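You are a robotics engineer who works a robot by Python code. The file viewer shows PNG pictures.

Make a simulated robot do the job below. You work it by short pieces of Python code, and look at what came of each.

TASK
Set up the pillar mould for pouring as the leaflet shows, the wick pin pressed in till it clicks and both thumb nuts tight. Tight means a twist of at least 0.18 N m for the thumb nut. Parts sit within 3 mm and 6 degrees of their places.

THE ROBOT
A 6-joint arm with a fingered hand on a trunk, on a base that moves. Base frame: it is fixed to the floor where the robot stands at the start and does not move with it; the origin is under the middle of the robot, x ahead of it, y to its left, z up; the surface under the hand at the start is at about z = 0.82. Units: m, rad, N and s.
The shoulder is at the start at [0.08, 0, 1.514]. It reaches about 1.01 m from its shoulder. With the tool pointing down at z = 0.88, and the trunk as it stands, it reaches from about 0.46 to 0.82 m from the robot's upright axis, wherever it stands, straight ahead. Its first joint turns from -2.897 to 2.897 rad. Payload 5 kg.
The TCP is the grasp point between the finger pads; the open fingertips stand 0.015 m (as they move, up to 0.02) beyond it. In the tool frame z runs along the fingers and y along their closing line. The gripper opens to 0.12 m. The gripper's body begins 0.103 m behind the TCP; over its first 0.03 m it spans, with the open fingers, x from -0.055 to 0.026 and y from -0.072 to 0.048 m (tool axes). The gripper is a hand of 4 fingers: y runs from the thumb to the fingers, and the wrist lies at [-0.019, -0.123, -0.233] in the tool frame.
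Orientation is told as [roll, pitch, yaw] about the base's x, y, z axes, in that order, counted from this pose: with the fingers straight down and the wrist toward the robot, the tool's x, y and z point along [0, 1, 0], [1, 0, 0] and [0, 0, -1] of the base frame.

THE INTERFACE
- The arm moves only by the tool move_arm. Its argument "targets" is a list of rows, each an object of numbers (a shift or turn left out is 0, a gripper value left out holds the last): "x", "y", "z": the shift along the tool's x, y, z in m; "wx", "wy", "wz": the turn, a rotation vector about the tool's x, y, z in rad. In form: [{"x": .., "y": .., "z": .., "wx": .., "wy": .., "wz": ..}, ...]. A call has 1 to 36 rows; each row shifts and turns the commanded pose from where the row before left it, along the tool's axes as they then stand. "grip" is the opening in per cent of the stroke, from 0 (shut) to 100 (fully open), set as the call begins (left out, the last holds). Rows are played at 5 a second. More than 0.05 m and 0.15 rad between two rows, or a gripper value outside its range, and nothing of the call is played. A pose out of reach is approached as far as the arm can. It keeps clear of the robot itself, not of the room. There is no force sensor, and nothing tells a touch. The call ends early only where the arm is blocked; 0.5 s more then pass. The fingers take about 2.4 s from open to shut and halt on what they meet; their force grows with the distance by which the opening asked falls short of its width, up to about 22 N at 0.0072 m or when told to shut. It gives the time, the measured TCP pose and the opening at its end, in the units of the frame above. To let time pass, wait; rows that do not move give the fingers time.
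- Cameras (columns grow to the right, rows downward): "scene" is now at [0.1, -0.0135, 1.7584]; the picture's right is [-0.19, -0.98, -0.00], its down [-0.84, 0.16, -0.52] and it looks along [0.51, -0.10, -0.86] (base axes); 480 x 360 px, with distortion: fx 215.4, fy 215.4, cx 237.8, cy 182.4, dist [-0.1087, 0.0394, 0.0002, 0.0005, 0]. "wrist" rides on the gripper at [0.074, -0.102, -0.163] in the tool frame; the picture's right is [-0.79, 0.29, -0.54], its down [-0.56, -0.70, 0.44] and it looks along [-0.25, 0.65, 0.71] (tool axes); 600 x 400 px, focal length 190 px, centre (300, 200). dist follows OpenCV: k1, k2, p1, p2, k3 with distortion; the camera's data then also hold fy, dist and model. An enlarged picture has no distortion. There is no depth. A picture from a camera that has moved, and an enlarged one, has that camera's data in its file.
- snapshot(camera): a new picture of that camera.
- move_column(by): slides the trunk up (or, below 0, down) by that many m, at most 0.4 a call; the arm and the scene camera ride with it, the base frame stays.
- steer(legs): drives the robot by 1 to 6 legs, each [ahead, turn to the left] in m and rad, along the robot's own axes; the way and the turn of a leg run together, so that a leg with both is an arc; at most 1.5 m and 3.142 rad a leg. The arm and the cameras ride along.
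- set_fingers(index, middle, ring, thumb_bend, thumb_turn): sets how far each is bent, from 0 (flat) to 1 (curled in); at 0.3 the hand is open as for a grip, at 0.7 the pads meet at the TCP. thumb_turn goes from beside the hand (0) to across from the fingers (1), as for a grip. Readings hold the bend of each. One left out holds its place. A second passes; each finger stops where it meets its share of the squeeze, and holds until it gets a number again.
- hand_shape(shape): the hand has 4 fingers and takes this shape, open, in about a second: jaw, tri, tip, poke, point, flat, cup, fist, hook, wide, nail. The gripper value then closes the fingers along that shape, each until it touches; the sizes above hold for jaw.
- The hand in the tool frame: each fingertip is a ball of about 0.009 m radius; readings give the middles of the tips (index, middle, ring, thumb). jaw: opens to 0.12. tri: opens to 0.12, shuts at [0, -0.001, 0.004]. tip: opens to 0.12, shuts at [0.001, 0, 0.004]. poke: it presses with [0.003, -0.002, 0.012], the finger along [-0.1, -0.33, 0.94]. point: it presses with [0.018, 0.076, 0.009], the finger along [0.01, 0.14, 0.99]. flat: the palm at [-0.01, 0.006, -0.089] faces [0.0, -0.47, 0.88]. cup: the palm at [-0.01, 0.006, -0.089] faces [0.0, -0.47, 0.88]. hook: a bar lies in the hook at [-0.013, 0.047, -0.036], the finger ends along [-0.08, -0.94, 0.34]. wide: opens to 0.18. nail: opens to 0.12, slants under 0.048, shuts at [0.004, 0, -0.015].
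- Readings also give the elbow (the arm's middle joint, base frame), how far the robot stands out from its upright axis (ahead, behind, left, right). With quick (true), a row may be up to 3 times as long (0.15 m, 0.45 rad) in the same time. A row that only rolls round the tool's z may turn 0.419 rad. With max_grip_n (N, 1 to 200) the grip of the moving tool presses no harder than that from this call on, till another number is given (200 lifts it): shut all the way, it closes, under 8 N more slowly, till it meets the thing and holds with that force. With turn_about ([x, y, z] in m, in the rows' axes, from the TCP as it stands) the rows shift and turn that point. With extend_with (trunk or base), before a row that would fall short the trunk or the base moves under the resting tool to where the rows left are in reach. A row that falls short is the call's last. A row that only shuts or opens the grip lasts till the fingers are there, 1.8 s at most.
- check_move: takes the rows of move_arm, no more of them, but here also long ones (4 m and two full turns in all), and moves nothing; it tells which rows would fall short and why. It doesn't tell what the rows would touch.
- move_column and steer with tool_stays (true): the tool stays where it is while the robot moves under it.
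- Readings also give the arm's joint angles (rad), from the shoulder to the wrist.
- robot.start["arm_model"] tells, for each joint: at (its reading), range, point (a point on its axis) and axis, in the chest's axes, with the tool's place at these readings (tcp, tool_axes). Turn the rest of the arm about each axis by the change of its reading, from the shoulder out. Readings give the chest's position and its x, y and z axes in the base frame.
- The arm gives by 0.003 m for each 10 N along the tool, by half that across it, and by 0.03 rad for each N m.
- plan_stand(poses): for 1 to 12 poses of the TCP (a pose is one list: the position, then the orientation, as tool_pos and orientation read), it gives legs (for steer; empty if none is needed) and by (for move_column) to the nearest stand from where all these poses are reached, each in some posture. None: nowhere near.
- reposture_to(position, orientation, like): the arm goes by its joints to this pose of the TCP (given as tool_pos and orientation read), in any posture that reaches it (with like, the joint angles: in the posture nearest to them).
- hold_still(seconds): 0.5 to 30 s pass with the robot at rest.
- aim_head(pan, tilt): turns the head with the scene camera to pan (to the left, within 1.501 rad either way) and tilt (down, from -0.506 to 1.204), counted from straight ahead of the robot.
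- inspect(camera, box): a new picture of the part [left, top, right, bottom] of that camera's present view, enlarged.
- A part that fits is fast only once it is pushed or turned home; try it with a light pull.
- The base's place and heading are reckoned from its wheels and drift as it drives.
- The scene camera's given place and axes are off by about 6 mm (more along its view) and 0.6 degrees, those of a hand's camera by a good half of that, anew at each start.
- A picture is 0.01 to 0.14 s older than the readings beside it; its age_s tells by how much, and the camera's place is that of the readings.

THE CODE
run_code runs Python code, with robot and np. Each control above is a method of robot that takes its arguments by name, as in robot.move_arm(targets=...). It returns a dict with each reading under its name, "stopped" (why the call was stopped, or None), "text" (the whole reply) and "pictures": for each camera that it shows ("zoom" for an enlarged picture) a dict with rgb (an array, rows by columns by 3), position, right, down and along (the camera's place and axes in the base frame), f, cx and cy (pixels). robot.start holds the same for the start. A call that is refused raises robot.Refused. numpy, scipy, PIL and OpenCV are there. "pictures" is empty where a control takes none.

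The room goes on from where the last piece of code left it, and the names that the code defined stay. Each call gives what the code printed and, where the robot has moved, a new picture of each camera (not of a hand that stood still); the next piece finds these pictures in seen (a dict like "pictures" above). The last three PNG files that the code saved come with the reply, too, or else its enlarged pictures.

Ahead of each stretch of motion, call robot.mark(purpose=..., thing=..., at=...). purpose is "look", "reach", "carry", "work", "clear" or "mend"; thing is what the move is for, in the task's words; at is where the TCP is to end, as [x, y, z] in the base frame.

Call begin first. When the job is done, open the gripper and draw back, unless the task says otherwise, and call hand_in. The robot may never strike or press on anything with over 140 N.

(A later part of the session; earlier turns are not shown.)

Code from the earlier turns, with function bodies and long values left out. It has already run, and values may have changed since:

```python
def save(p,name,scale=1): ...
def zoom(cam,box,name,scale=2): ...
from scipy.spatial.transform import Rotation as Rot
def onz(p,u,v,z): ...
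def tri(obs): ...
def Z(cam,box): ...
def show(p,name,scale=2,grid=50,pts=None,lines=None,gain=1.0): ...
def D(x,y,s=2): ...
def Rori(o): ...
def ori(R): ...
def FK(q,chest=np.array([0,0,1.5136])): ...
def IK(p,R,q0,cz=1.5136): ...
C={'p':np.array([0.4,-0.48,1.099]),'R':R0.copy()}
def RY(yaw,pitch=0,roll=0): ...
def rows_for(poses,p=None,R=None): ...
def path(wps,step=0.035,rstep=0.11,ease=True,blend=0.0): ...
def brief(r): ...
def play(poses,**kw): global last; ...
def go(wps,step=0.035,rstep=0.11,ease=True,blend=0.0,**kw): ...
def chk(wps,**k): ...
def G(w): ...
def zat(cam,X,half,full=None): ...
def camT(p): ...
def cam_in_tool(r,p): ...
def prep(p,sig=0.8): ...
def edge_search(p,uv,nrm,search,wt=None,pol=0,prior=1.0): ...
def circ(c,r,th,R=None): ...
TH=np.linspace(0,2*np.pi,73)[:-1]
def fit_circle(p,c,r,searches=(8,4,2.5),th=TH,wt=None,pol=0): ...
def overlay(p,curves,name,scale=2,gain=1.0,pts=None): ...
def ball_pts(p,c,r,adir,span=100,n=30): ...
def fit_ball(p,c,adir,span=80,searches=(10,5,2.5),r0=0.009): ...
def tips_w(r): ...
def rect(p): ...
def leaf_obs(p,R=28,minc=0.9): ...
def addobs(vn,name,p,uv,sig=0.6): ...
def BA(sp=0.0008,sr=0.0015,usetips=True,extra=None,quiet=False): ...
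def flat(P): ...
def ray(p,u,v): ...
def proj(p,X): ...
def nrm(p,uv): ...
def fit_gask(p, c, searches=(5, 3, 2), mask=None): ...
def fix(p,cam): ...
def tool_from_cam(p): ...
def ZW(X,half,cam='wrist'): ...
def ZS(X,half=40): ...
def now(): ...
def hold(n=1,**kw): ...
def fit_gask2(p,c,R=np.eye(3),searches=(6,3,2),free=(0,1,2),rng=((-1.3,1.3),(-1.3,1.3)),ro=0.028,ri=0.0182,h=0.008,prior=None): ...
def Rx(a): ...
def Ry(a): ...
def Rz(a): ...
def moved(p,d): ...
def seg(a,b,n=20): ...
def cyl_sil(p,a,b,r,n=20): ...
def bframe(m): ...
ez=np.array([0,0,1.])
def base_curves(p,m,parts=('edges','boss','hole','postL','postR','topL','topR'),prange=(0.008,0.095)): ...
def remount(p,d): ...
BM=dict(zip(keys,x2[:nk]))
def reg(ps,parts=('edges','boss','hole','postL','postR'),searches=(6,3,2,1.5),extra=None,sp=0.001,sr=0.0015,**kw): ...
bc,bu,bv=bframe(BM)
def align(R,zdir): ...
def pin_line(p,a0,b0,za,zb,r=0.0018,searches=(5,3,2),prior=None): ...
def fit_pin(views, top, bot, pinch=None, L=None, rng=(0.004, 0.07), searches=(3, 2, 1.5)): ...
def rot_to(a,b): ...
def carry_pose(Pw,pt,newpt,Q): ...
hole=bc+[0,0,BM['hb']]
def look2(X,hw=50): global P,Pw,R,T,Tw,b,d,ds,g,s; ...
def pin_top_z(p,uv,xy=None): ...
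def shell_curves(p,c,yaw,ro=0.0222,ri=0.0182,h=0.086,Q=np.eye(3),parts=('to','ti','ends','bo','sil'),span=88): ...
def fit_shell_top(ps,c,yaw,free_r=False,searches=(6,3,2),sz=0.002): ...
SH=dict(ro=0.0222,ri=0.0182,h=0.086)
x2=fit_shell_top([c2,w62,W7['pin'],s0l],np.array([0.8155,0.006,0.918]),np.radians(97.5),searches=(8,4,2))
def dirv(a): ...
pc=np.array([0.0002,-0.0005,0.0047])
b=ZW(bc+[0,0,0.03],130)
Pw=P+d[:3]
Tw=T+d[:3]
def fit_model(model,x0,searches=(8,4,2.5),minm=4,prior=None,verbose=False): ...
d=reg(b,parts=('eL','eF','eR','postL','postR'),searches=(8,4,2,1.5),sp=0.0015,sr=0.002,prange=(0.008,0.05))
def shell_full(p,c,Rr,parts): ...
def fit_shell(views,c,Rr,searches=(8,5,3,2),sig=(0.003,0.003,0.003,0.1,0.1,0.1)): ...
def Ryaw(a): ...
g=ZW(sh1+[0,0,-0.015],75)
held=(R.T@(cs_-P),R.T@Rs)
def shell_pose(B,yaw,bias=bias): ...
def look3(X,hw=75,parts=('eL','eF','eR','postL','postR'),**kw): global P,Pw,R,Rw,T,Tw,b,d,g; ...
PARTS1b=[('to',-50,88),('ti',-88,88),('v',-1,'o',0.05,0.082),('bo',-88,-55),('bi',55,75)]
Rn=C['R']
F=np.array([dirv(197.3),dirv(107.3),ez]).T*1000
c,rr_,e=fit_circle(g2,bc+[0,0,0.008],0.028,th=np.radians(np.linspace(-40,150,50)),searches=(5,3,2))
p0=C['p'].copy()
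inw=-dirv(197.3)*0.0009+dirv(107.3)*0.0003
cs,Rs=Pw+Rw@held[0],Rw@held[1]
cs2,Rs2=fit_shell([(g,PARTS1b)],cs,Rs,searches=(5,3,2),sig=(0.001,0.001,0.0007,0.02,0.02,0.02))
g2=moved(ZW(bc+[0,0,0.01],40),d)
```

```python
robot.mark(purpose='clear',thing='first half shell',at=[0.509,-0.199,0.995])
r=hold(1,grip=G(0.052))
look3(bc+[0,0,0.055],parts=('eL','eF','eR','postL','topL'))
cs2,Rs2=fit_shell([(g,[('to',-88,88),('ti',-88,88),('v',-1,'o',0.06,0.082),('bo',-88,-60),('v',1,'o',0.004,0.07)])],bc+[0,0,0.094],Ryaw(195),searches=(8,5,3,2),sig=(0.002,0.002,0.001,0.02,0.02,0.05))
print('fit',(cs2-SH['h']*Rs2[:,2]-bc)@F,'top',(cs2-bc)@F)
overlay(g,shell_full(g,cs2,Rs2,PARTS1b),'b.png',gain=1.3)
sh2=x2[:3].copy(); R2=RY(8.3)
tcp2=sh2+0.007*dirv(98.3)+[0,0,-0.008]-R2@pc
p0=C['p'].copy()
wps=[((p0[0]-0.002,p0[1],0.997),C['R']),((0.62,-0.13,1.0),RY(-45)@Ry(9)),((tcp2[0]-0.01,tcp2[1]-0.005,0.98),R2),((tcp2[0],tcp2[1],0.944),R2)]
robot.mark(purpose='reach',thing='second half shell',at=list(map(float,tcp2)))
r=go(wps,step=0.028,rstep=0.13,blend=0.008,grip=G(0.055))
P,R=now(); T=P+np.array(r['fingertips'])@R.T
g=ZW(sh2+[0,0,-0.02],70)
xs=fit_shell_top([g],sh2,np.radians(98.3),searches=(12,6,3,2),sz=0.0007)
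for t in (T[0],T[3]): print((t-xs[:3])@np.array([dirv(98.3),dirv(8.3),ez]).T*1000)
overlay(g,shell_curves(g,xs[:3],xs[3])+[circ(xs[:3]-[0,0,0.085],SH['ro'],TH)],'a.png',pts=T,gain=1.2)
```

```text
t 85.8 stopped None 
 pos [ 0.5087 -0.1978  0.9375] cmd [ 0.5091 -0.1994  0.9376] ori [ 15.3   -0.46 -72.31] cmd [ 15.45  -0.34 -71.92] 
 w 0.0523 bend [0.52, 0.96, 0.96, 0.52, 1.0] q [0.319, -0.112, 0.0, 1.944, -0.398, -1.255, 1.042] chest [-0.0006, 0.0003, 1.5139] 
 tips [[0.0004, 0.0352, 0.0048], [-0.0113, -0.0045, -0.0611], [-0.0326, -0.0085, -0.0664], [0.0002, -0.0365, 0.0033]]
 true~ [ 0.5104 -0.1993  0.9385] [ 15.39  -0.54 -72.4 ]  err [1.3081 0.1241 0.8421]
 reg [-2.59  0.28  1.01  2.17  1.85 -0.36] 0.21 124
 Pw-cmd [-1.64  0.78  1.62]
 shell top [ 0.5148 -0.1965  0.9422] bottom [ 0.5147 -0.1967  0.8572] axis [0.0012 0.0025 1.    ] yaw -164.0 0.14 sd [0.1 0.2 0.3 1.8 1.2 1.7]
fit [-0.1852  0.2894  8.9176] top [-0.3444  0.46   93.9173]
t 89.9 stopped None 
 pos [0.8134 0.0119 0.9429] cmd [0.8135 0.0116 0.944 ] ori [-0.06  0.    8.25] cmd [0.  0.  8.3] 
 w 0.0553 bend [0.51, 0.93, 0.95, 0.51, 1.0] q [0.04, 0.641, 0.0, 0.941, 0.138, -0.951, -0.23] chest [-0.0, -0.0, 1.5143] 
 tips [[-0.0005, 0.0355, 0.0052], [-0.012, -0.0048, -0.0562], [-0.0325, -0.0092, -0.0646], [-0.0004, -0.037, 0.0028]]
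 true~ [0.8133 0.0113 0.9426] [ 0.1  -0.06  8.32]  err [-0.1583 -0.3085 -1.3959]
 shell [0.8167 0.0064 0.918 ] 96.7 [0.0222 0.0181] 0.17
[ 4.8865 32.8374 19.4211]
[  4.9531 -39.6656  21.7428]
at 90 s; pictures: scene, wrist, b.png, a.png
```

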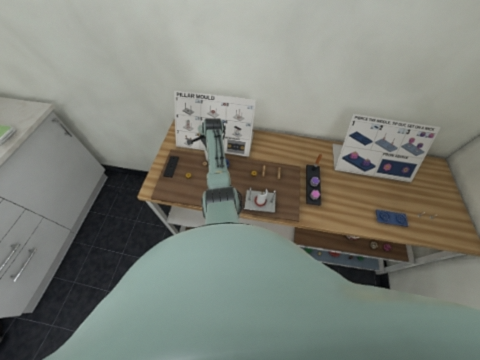

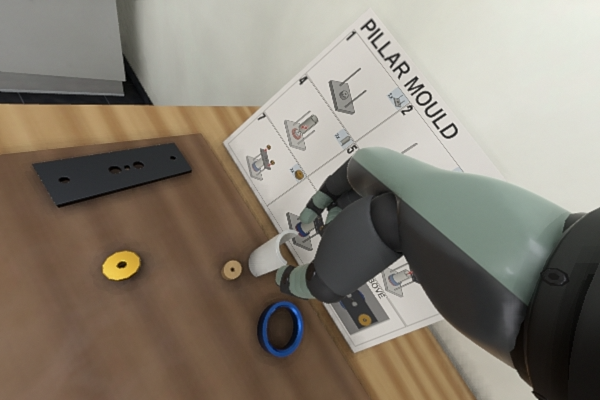

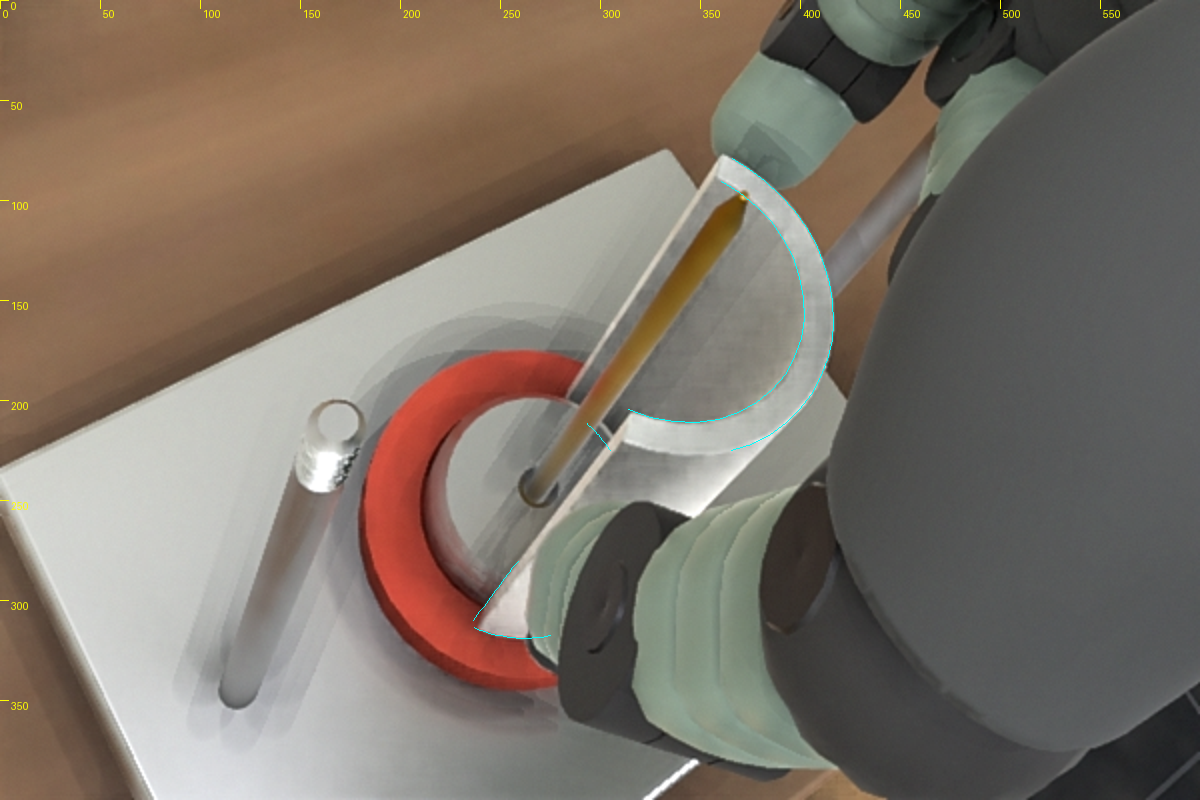

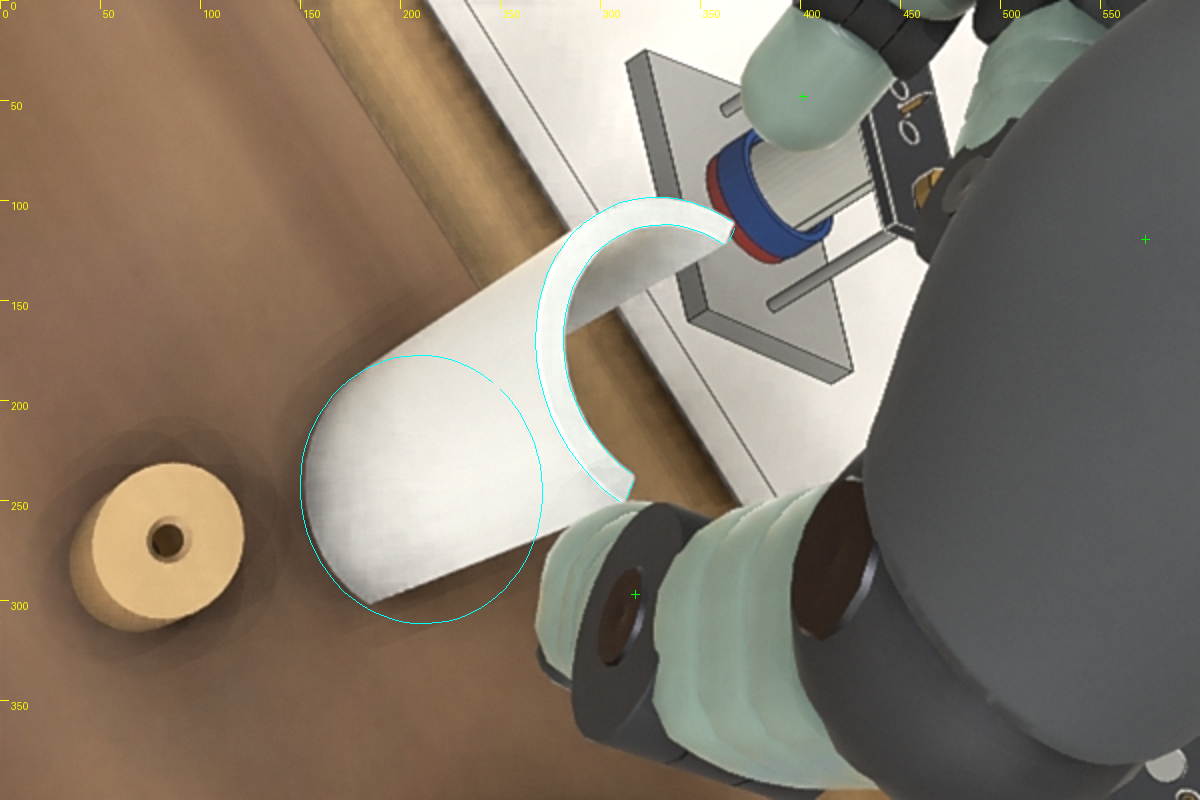

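```python
SH['h']=0.084
R2=RY(6.8)
r=go([(C['p']+0.0021*dirv(98)+0.003*dirv(8)+[0,0,-0.0295],R2)],step=0.011)
P,R=now(); T=P+np.array(r['fingertips'])@R.T
g=ZW(sh2+[0,0,-0.02],75)
xs=fit_shell_top([g],xs[:3],np.radians(96.8),searches=(10,6,3,2),sz=0.0007)
F2=np.array([dirv(96.8),dirv(6.8),ez]).T*1000
for t in (T[0],T[3]): print((t-xs[:3])@F2)
overlay(g,shell_curves(g,xs[:3],xs[3])+[circ(xs[:3]-[0,0,0.084],SH['ro'],TH)],'a.png',pts=T,gain=1.2)
```

```text
t 91.2 stopped None 
 pos [0.8163 0.0152 0.9129] cmd [0.8162 0.0141 0.9145] ori [0.06 0.11 6.93] cmd [0.  0.  6.8] 
 w 0.0553 bend [0.51, 0.93, 0.95, 0.51, 1.0] q [0.031, 0.668, 0.0, 0.803, 0.126, -0.838, -0.208] chest [-0.0, -0.0001, 1.5143] 
 tips [[-0.0005, 0.0355, 0.0052], [-0.012, -0.0048, -0.0562], [-0.0325, -0.0092, -0.0646], [-0.0004, -0.037, 0.0028]]
 true~ [0.8171 0.0138 0.9138] [0.14 0.03 7.01]  err [ 0.9499 -0.2488 -0.7266]
 shell [0.8175 0.0058 0.9178] 97.3 [0.0222 0.0181] 0.23
[ 7.6833 36.0595 -9.2635]
[  7.5102 -36.4386  -6.8216]
at 91 s; pictures: scene, wrist, a.png
```

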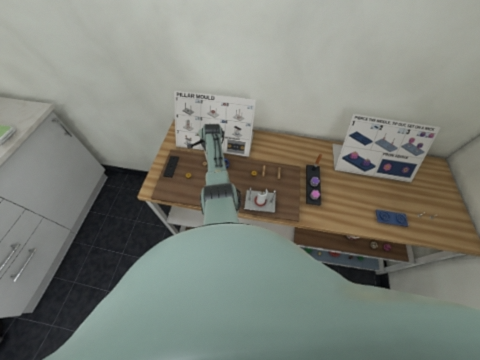

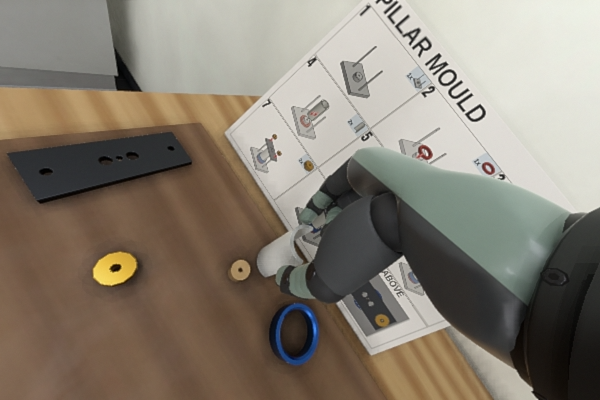

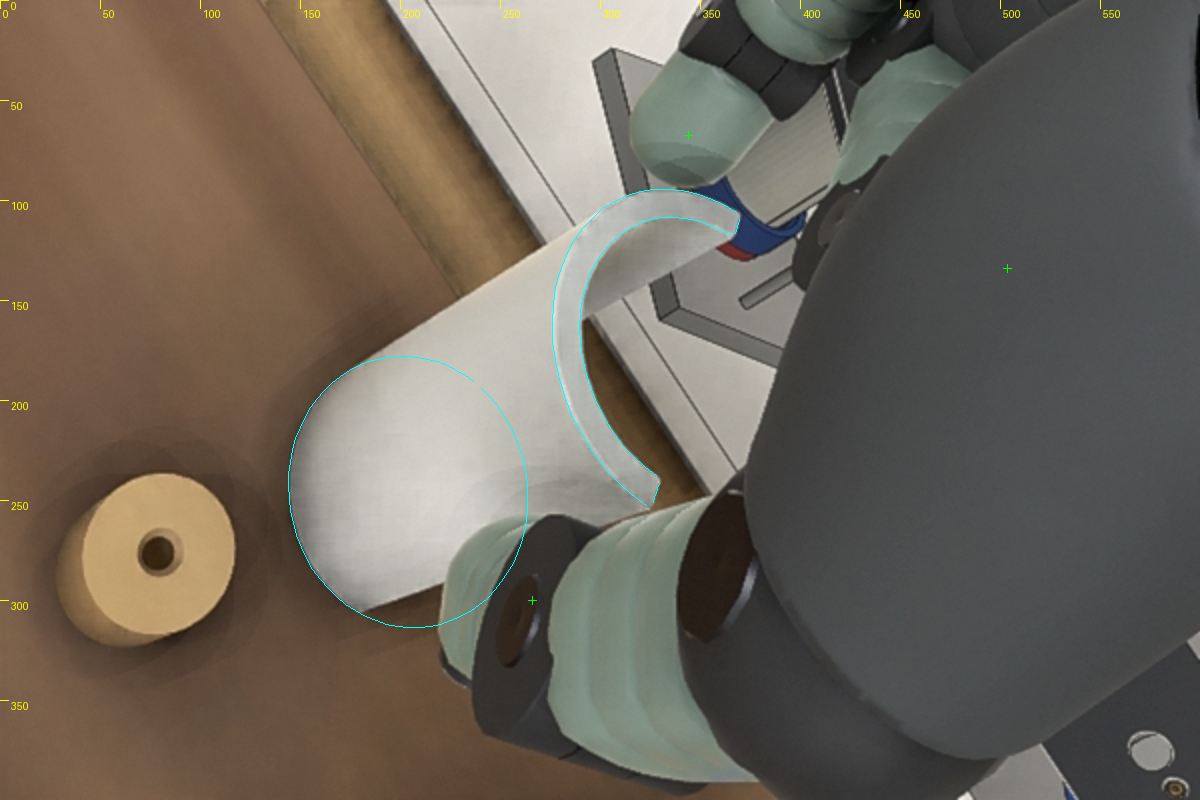

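```python
r=hold(1,grip=0,max_grip_n=7.5)
robot.mark(purpose='carry',thing='second half shell',at=[0.521,-0.195,0.937])
r=go([(C['p']+[0,0,0.008],R2)],step=0.004,ease=False)
P,R=now(); T=P+np.array(r['fingertips'])@R.T
g=ZW(sh2+[0,0,-0.012],75)
PARTS2=[('to',-88,50),('ti',-88,80),('sil',0,0.005,0.08),('bo',-25,75),('v',1,'o',0.06,0.082),('v',-1,'i',0.004,0.03)]
c0=xs[:3]+[0,0,0.007]
overlay(g,shell_full(g,c0,Ryaw(97),PARTS2),'b.png',gain=1.2)
```

```text
t 92.5 stopped None 
 pos [0.816  0.0151 0.9131] cmd [0.8162 0.0141 0.9145] ori [-0.06  0.11  6.93] cmd [0.  0.  6.8] 
 w 0.0382 bend [0.58, 0.95, 0.97, 0.56, 1.0] q [0.031, 0.668, 0.0, 0.805, 0.126, -0.838, -0.206] chest [-0.0002, -0.0001, 1.5143] 
 tips [[0.0013, 0.026, 0.0049], [-0.0117, -0.0059, -0.0593], [-0.0329, -0.0093, -0.0681], [-0.0001, -0.0303, 0.0027]]
t 93.4 stopped None 
 pos [0.8174 0.0139 0.9216] cmd [0.8162 0.0141 0.9225] ori [-0.06  0.11  6.93] cmd [0.  0.  6.8] 
 w 0.0383 bend [0.58, 1.0, 1.0, 0.56, 1.0] q [0.033, 0.665, 0.0, 0.836, 0.124, -0.864, -0.204] chest [-0.0001, -0.0002, 1.5143] 
 tips [[-0.0001, 0.0263, 0.0051], [-0.0108, -0.0046, -0.0689], [-0.0334, -0.0069, -0.077], [-0.0001, -0.0303, 0.0027]]
 true~ [0.8172 0.0135 0.9202] [0.21 0.09 6.92]  err [ 1.0619 -0.5686 -2.3219]
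at 93 s; pictures: scene, wrist, b.png
```

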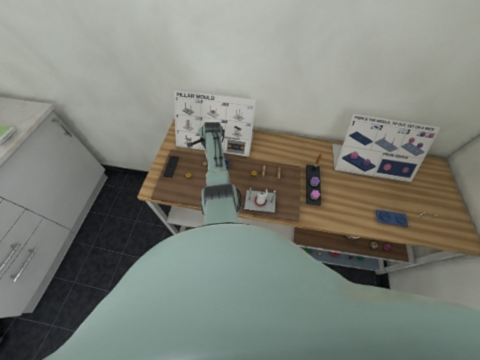

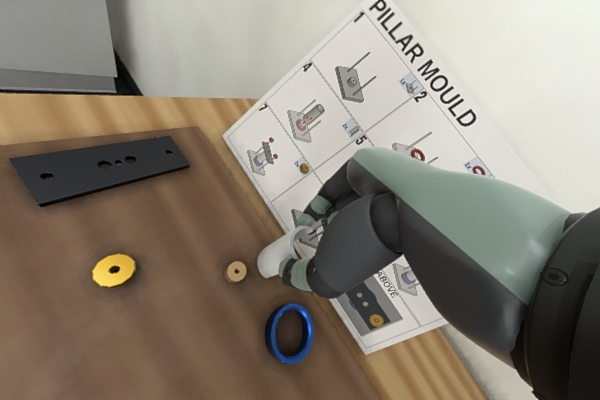

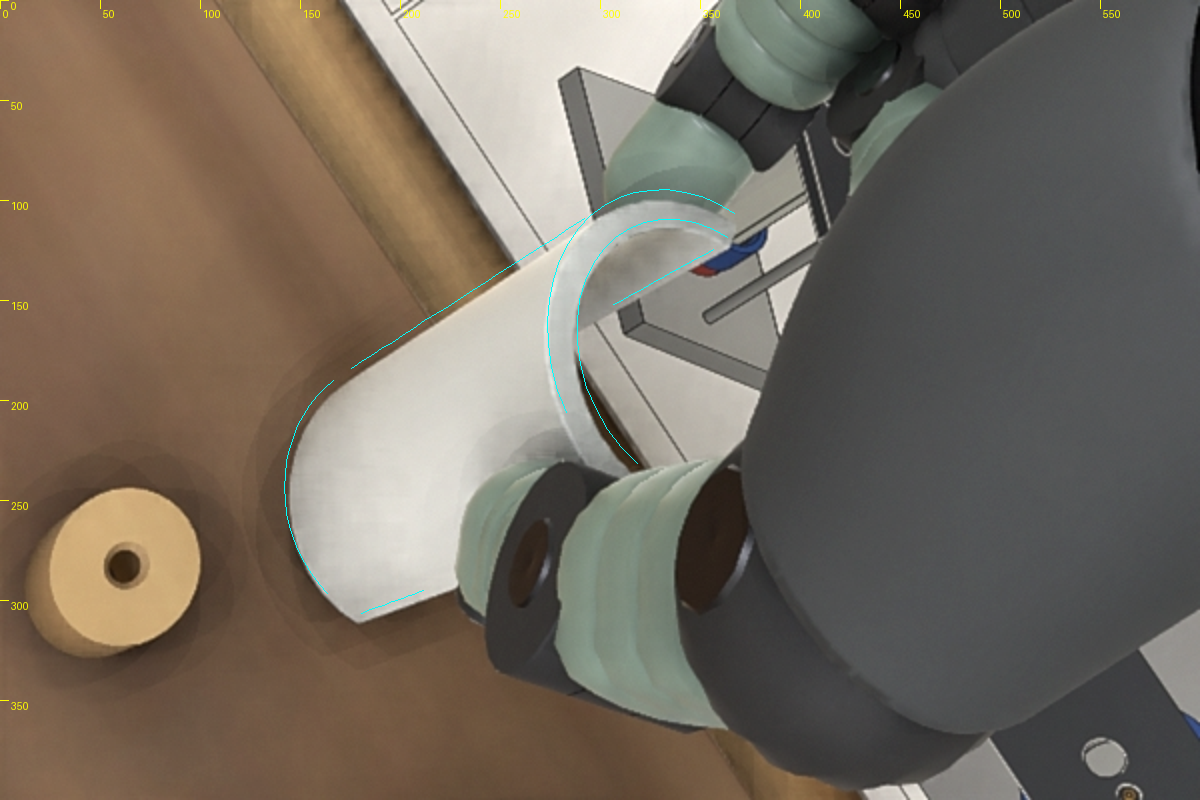

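```python
PARTS2=[('to',-88,60),('ti',-88,75),('sil',0,0.005,0.08),('bo',-25,85),('v',1,'o',0.06,0.082),('v',-1,'i',0.004,0.04)]
cs,Rs=fit_shell([(g,PARTS2)],c0+[-0.002,0,0],Ryaw(97),searches=(8,5,3,2),sig=(0.003,0.003,0.0005,0.1,0.1,0.1))
for t in (T[0],T[3]): print(Rs.T@(t-cs)*1000)
overlay(g,shell_full(g,cs,Rs,PARTS2),'c.png',gain=1.2)
held=(R.T@(cs-P),R.T@Rs); print(held[0])
YW=16.0
w1=(C['p']+[0,0,0.03],R2)
w2=shell_pose(np.r_[(bc+0.075*bv)[:2],0.902],YW+4)
w3=shell_pose(np.r_[(bc+0.006*dirv(YW))[:2],0.903],YW)
w4=shell_pose(np.r_[(bc+0.004*dirv(YW))[:2],0.870],YW)
chk([w1,w2,w3,w4])
r=go([w1,w2,w3],step=0.022,rstep=0.1,blend=0.012)
r=go([w4],step=0.011)
look3(bc+[0,0,0.06],parts=('eL','eF','postL','topL','eN'))
cs,Rs=Pw+Rw@held[0],Rw@held[1]
overlay(b,base_curves(b,BM),'b.png',gain=1.3)
overlay(g,shell_full(g,cs,Rs,PARTS2)+shell_full(g,bc+[0,0,0.093],Ryaw(196),[('to',-88,88),('ti',-88,88)]),'a.png',gain=1.3)
```

```text
shell top [0.8167 0.0052 0.9239] bottom [0.8174 0.0043 0.8399] axis [-0.0076  0.011   0.9999] yaw 97.4 0.18 sd [0.2 0.1 0.3 0.8 1.5 2.5]
[  7.9715 -27.7987  -8.9725]
[ 8.3894 28.7811 -6.1251]
[-0.0082 -0.0015 -0.0038]
every row is in reach
fingertips at the last pose, as now bent (base frame): [[0.534, -0.219, 0.945], [0.515, -0.194, 1.019], [0.493, -0.198, 1.027], [0.52, -0.166, 0.948]]
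t 98.0 stopped None 
 pos [ 0.5303 -0.1945  0.9834] cmd [ 0.5294 -0.1946  0.9841] ori [  0.69   0.46 -74.54] cmd [  0.88   0.45 -74.46] 
 w 0.0383 bend [0.58, 1.0, 1.0, 0.56, 1.0] q [0.208, 0.099, 0.0, 1.894, -0.553, -1.641, 0.96] chest [-0.0003, -0.0, 1.5143] 
 tips [[-0.0001, 0.0263, 0.0051], [-0.0104, -0.0028, -0.0688], [-0.0327, -0.0052, -0.0779], [-0.0001, -0.0303, 0.0027]]
t 99.4 stopped None 
 pos [ 0.5275 -0.1941  0.9507] cmd [ 0.5274 -0.1951  0.9511] ori [  0.63   0.52 -74.6 ] cmd [  0.88   0.45 -74.46] 
 w 0.0383 bend [0.58, 1.0, 1.0, 0.56, 1.0] q [0.211, 0.073, 0.0, 1.826, -0.55, -1.562, 1.004] chest [-0.0003, -0.0002, 1.5143] 
 tips [[-0.0001, 0.0263, 0.0051], [-0.0104, -0.0028, -0.0688], [-0.0327, -0.0052, -0.0779], [-0.0001, -0.0303, 0.0027]]
 true~ [ 0.5292 -0.1963  0.9496] [  0.83   0.5  -74.62]  err [ 1.7228 -1.1638 -1.5525]
 reg [-3.05 -0.21 -0.09  3.78 -0.11  0.04] 0.23 134
 Pw-cmd [-1.31 -0.76 -2.07]
at 99 s; pictures: scene, wrist, c.png, b.png, a.png
```

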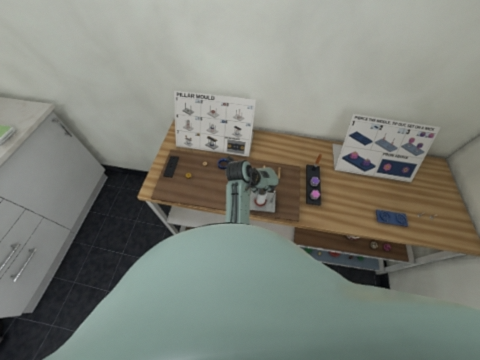

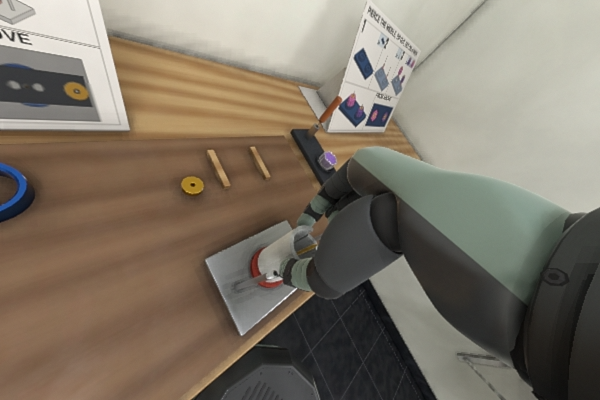

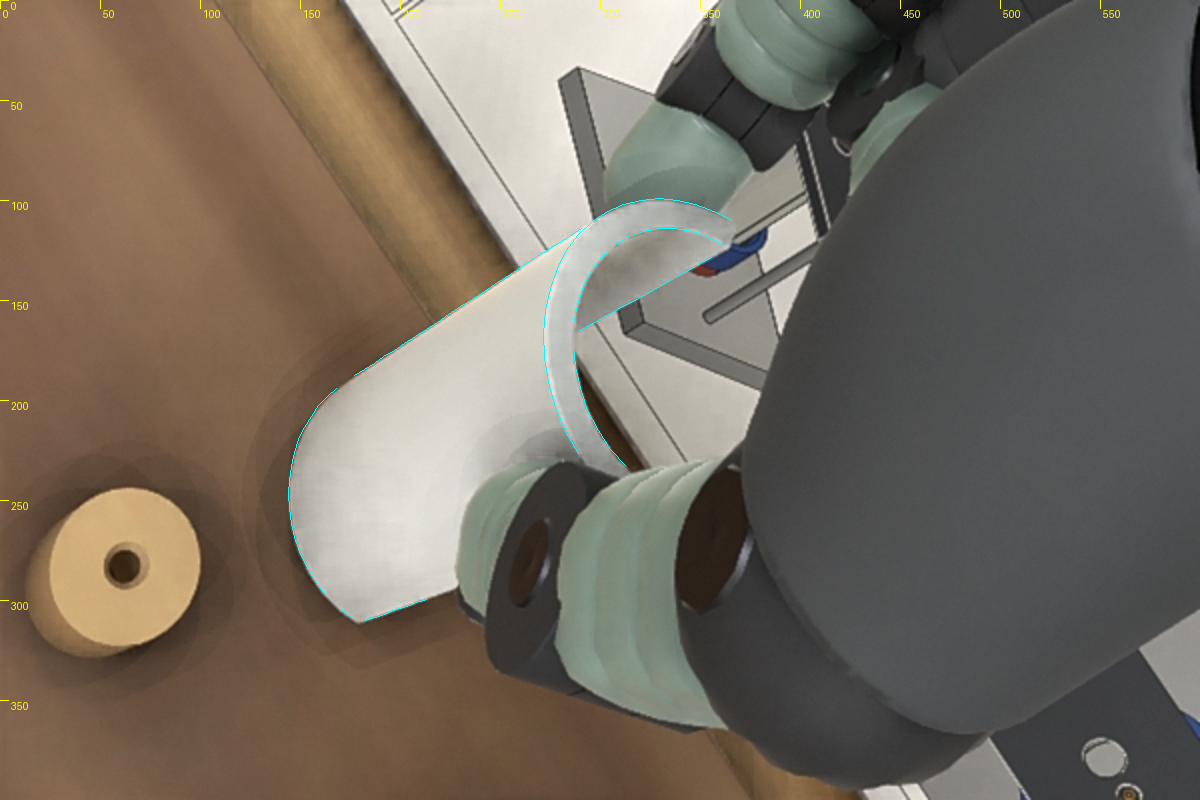

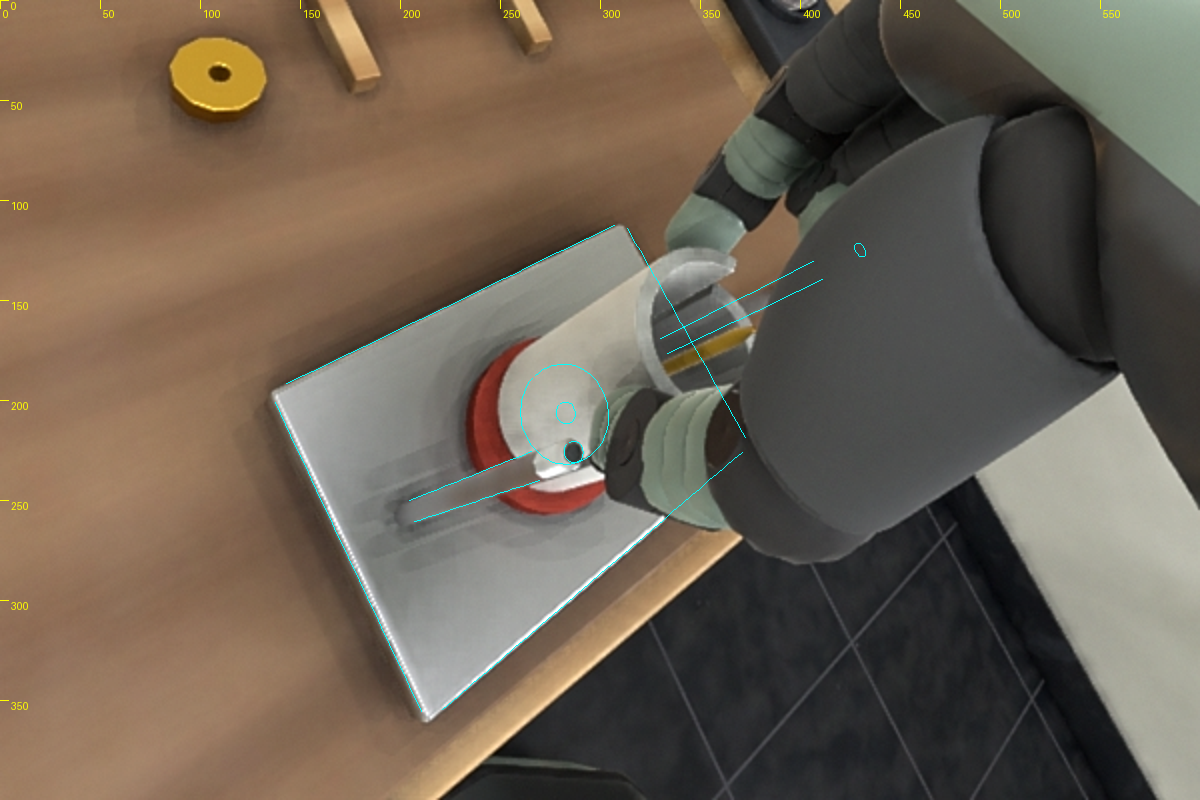

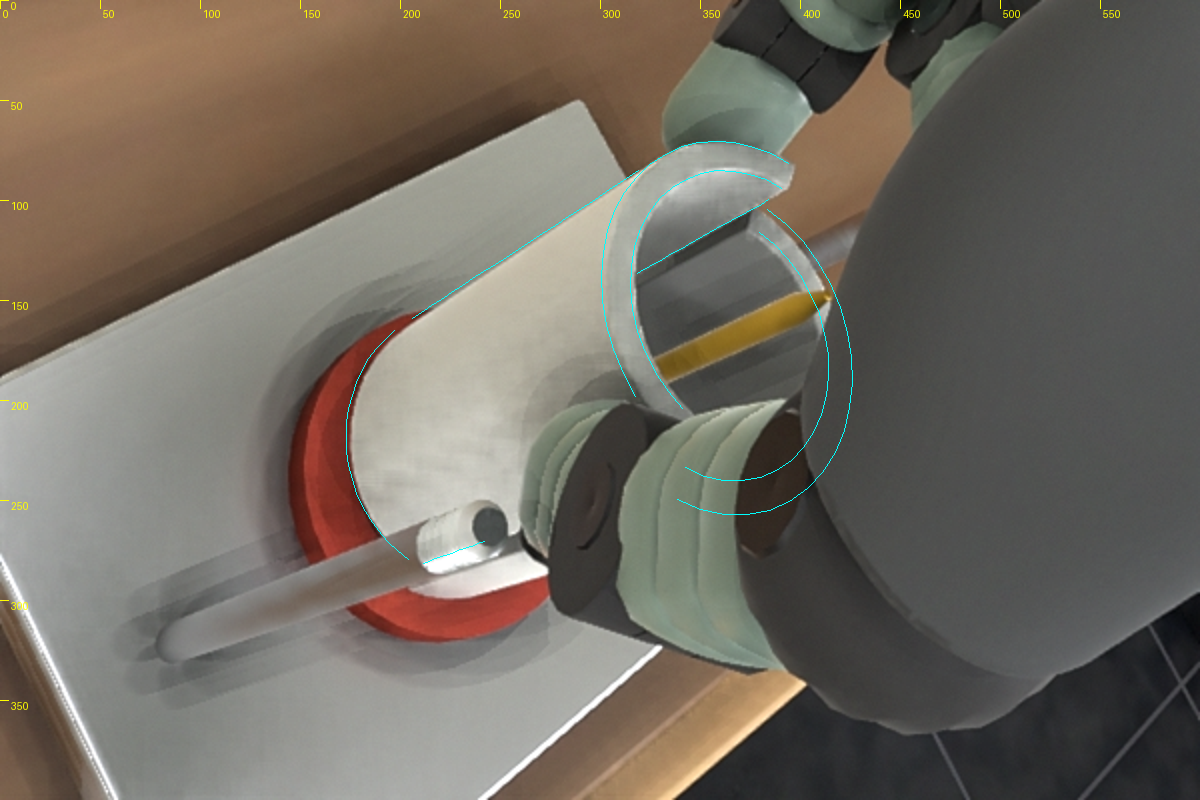

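```python
PARTS2b=[('to',-88,60),('ti',-88,75),('sil',0,0.005,0.08),('bo',-25,50),('v',-1,'i',0.004,0.04)]
cs2,Rs2=fit_shell([(g,PARTS2b)],cs,Rs,searches=(4,3,2),sig=(0.001,0.001,0.0005,0.02,0.02,0.02))
F=np.array([dirv(YW),dirv(YW+90),ez]).T*1000
print('pred bottom',(cs-SH['h']*Rs[:,2]-bc)@F,'fit',(cs2-SH['h']*Rs2[:,2]-bc)@F,'top',(cs2-bc)@F)
P1=[('ti',45,88),('to',55,88),('v',1,'i',0.003,0.03),('sil',1,0.06,0.08)]
c1_,R1_=fit_shell([(g,P1)],bc+[0,0,0.0915],Ryaw(196),searches=(6,3,2),sig=(0.0004,0.0004,0.002,0.003,0.003,0.03)); print((c1_-bc)@F)
overlay(g,shell_full(g,cs2,Rs2,PARTS2b)+shell_full(g,c1_,R1_,P1)+[circ(bc+[0,0,0.008],0.028,TH),circ(bc,0.028,TH)],'a.png',gain=1.3,pts=[hole+0.1007*ez])
```

```text
shell top [ 0.5176 -0.1973  0.9527] bottom [ 0.5171 -0.1964  0.8687] axis [ 0.0066 -0.0098  0.9998] yaw 16.2 0.17 sd [0.1 0.3 0.4 1.5 0.9 3.6]
pred bottom [ 3.2231 -0.1799 20.4278] fit [ 2.5355 -0.1278 20.398 ] top [  2.8411  -1.0743 104.3852]
 shell top [ 0.5148 -0.1971  0.9397] bottom [ 0.5147 -0.1971  0.8557] axis [ 0.0013 -0.0003  1.    ] yaw -161.4 0.15 sd [0.2 0.3 0.4 2.6 2.4 9. ]
[ 0.2189 -0.1486 91.42  ]
at 99 s; pictures: a.png
```

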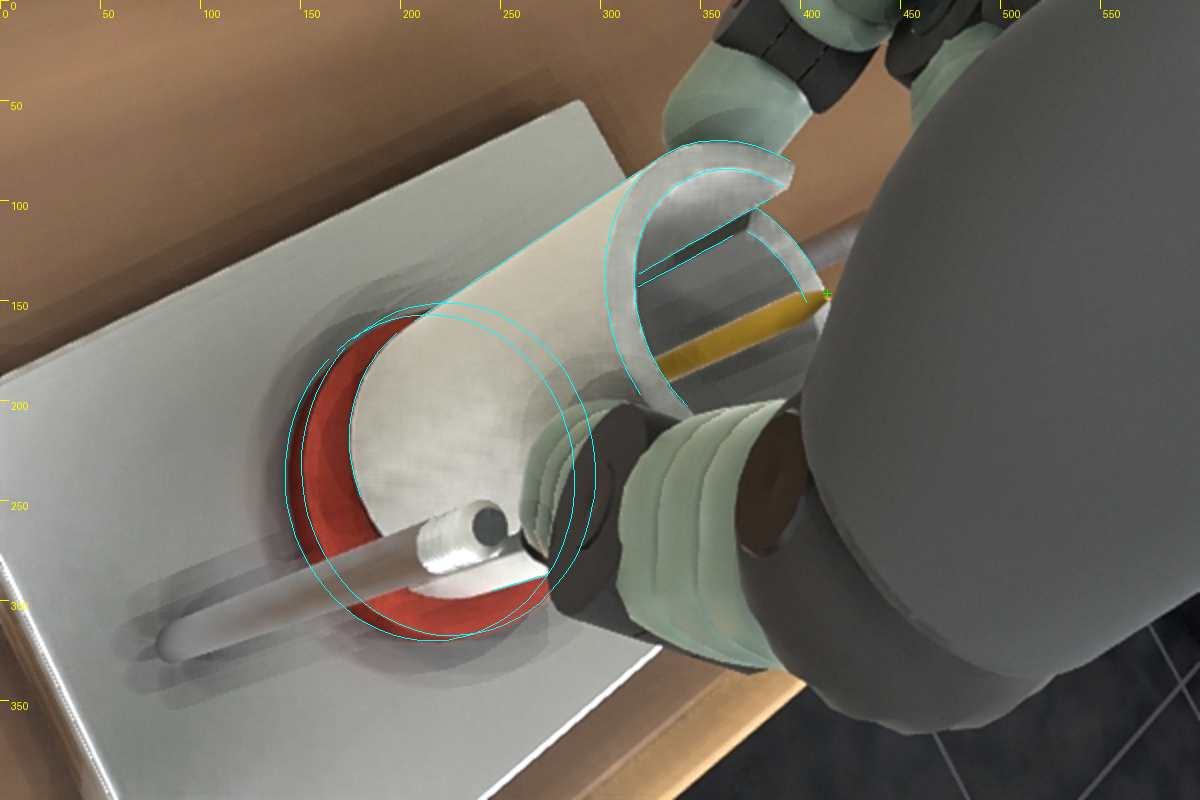

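```python
Bm=cs2-SH['h']*Rs2[:,2]
Q=Ryaw(1.0)@Rot.from_rotvec(0.6*Rot.from_matrix(rot_to(Rs2[:,2],ez)).as_rotvec()).as_matrix()
def pz(out,h): return carry_pose(Pw,Bm,bc+out*dirv(YW)+[0,0,h],Q)
r=play([pz(0.0018,0.019),pz(0.0015,0.016),pz(0.0012,0.0125),pz(0.0008,0.0102),pz(0.0001,0.0095),pz(-0.0002,0.009),pz(-0.0002,0.0075)])
look3(bc+[0,0,0.055],parts=('eL','eF','postL','topL','eN'))
cs,Rs=Pw+Rw@held[0],Rw@held[1]
cs2,Rs2=fit_shell([(g,PARTS2b)],cs,Rs,searches=(5,3,2),sig=(0.001,0.001,0.0005,0.02,0.02,0.02))
print('pred bottom',(cs-SH['h']*Rs[:,2]-bc)@F,'fit',(cs2-SH['h']*Rs2[:,2]-bc)@F,'top',(cs2-bc)@F)
show(g,'a.png',gain=1.3)
```

```text
t 101.2 stopped None 
 pos [ 0.5237 -0.1946  0.9375] cmd [ 0.5244 -0.1951  0.9383] ori [  1.26   0.29 -73.63] cmd [  1.01   0.06 -73.46] 
 w 0.0383 bend [0.58, 1.0, 1.0, 0.56, 1.0] q [0.215, 0.051, 0.0, 1.812, -0.543, -1.513, 1.011] chest [-0.0002, -0.0002, 1.5143] 
 tips [[-0.0001, 0.0263, 0.0051], [-0.0104, -0.0028, -0.0688], [-0.0327, -0.0052, -0.0779], [-0.0001, -0.0303, 0.0027]]
 true~ [ 0.5253 -0.1962  0.9359] [  1.22   0.25 -73.61]  err [ 0.8628 -1.043  -2.3254]
 reg [-1.96  0.25  0.82  4.47 -0.12  0.02] 0.21 133
 Pw-cmd [-1.07 -0.06 -2.02]
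 shell top [ 0.5147 -0.1966  0.94  ] bottom [ 0.5152 -0.1959  0.856 ] axis [-0.0055 -0.0079  0.9999] yaw 17.2 0.24 sd [0.1 0.2 0.4 1.6 0.9 3.8]
pred bottom [1.2967 0.8095 7.547 ] fit [0.894  0.8558 7.6454] top [ 0.2657  0.3424 91.6391]
at 101 s; pictures: scene, wrist, a.png
```

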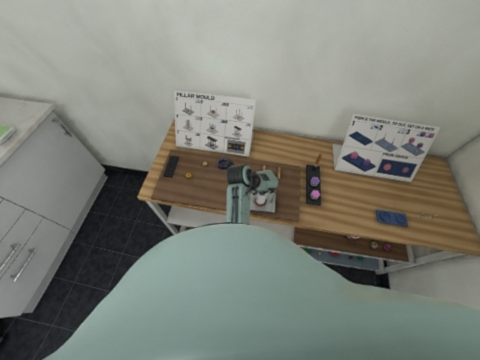

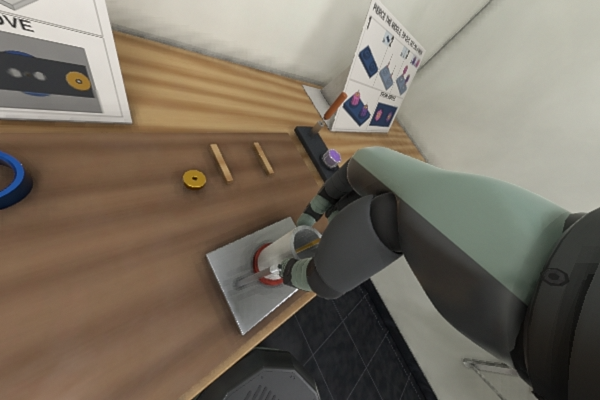

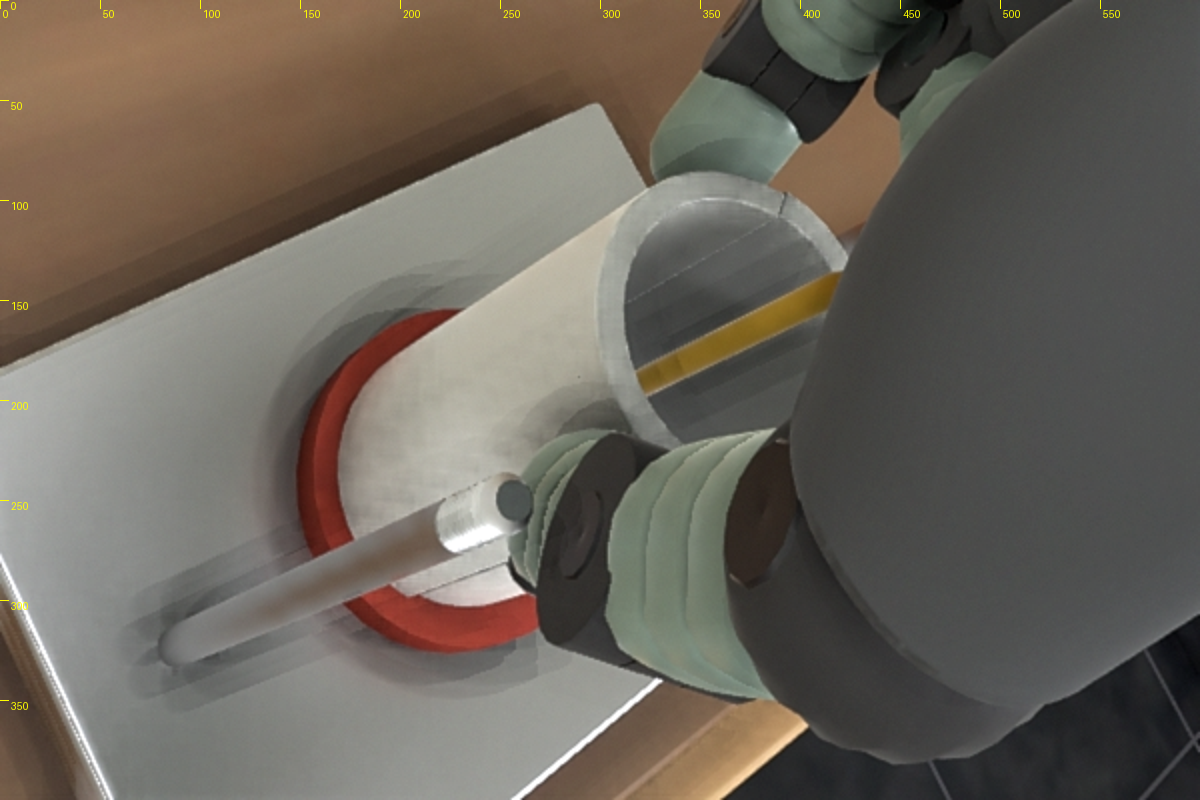

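```python
robot.mark(purpose='reach',thing='both half shells',at=[0.516,-0.197,0.937])
r=play([(C['p']+[0,0,-0.0006],C['R'])]*1)
r=hold(1,grip=G(0.057))
ax_t=np.array([0.0,-0.0013,0])
def axis_pose(yaw,z,ax=ax_t,c=None,bias=np.zeros(3),Rt=np.eye(3)):
    c=bc if c is None else c; Rn=RY(yaw)@Rt; return np.array([c[0],c[1],z])-Rn@ax-bias,Rn
z0=C['p'][2]
b0=np.array([-0.001,0,0]); b1=np.array([0.0005,-0.0003,0])
poses=[(0.5*(C['p']+axis_pose(-72,z0,bias=b0)[0]),RY(-72.5))]+[axis_pose(a,z0,bias=b0+(b1-b0)*(a+70)/87) for a in (-69,-63,-55,-47,-39,-31,-23,-15,-7,1,8,14,17.3)]
r=play(poses)
look3(bc+[0,0,0.06],parts=('edges','postL','topL'))
def tube_curves(p,c,Rr,yaw,seams=True):
    return [circ(c,SH['ro'],TH,Rr),circ(c,SH['ri'],TH,Rr)]+([seg(c+sg*0.017*dirv(yaw+90),c+sg*0.024*dirv(yaw+90),3) for sg in (1,-1)] if seams else [])
overlay(g,tube_curves(g,bc+[0,0,0.0915],np.eye(3),17.3),'a.png',gain=1.3,pts=Tw)
print(Rw.T@(bc+[0,0,0.0915]-Pw))
s=ZS(bc+[0,0,0.05],30); show(s,'b.png',gain=1.2)
```

```text
t 101.5 stopped None 
 pos [ 0.5237 -0.1946  0.9375] cmd [ 0.5244 -0.1951  0.9377] ori [  1.26   0.29 -73.63] cmd [  1.01   0.06 -73.46] 
 w 0.0383 bend [0.58, 1.0, 1.0, 0.56, 1.0] q [0.215, 0.051, 0.0, 1.812, -0.543, -1.513, 1.011] chest [-0.0002, -0.0002, 1.5143] 
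 tips [[-0.0001, 0.0263, 0.0051], [-0.0104, -0.0028, -0.0688], [-0.0327, -0.0052, -0.0779], [-0.0001, -0.0303, 0.0027]]
t 103.2 stopped None 
 pos [ 0.5236 -0.1946  0.9379] cmd [ 0.5244 -0.1951  0.9377] ori [  1.26   0.29 -73.63] cmd [  1.01   0.06 -73.46] 
 w 0.0574 bend [0.51, 0.93, 0.95, 0.5, 1.0] q [0.215, 0.051, 0.0, 1.812, -0.543, -1.513, 1.011] chest [-0.0004, -0.0001, 1.5143] 
 tips [[0.0001, 0.0373, 0.0048], [-0.0116, -0.0047, -0.0563], [-0.0327, -0.0092, -0.0656], [0.0009, -0.0395, 0.0029]]
t 106.5 stopped None 
 pos [ 0.5162 -0.1963  0.9375] cmd [ 0.5153 -0.1963  0.9377] ori [-0.11  0.23 17.25] cmd [ 0.   0.  17.3] 
 w 0.0573 bend [0.51, 0.93, 0.95, 0.5, 1.0] q [0.656, 0.087, 0.0, 1.77, 0.515, -1.466, -0.911] chest [-0.0002, -0.0002, 1.5143] 
 tips [[0.0001, 0.0373, 0.0048], [-0.0116, -0.0047, -0.0563], [-0.033, -0.0089, -0.0649], [0.0009, -0.0395, 0.0029]]
 true~ [ 0.517  -0.1979  0.9368] [ 0.04  0.07 17.34]  err [ 1.6804 -1.62   -0.8349]
 reg [-1.32  1.22  0.79 -1.04  0.18  1.39] 0.18 156
 Pw-cmd [ 0.39 -0.41 -0.02]
[ 0.0001 -0.0012 -0.0022]
at 106 s; pictures: scene, wrist, a.png, b.png
```

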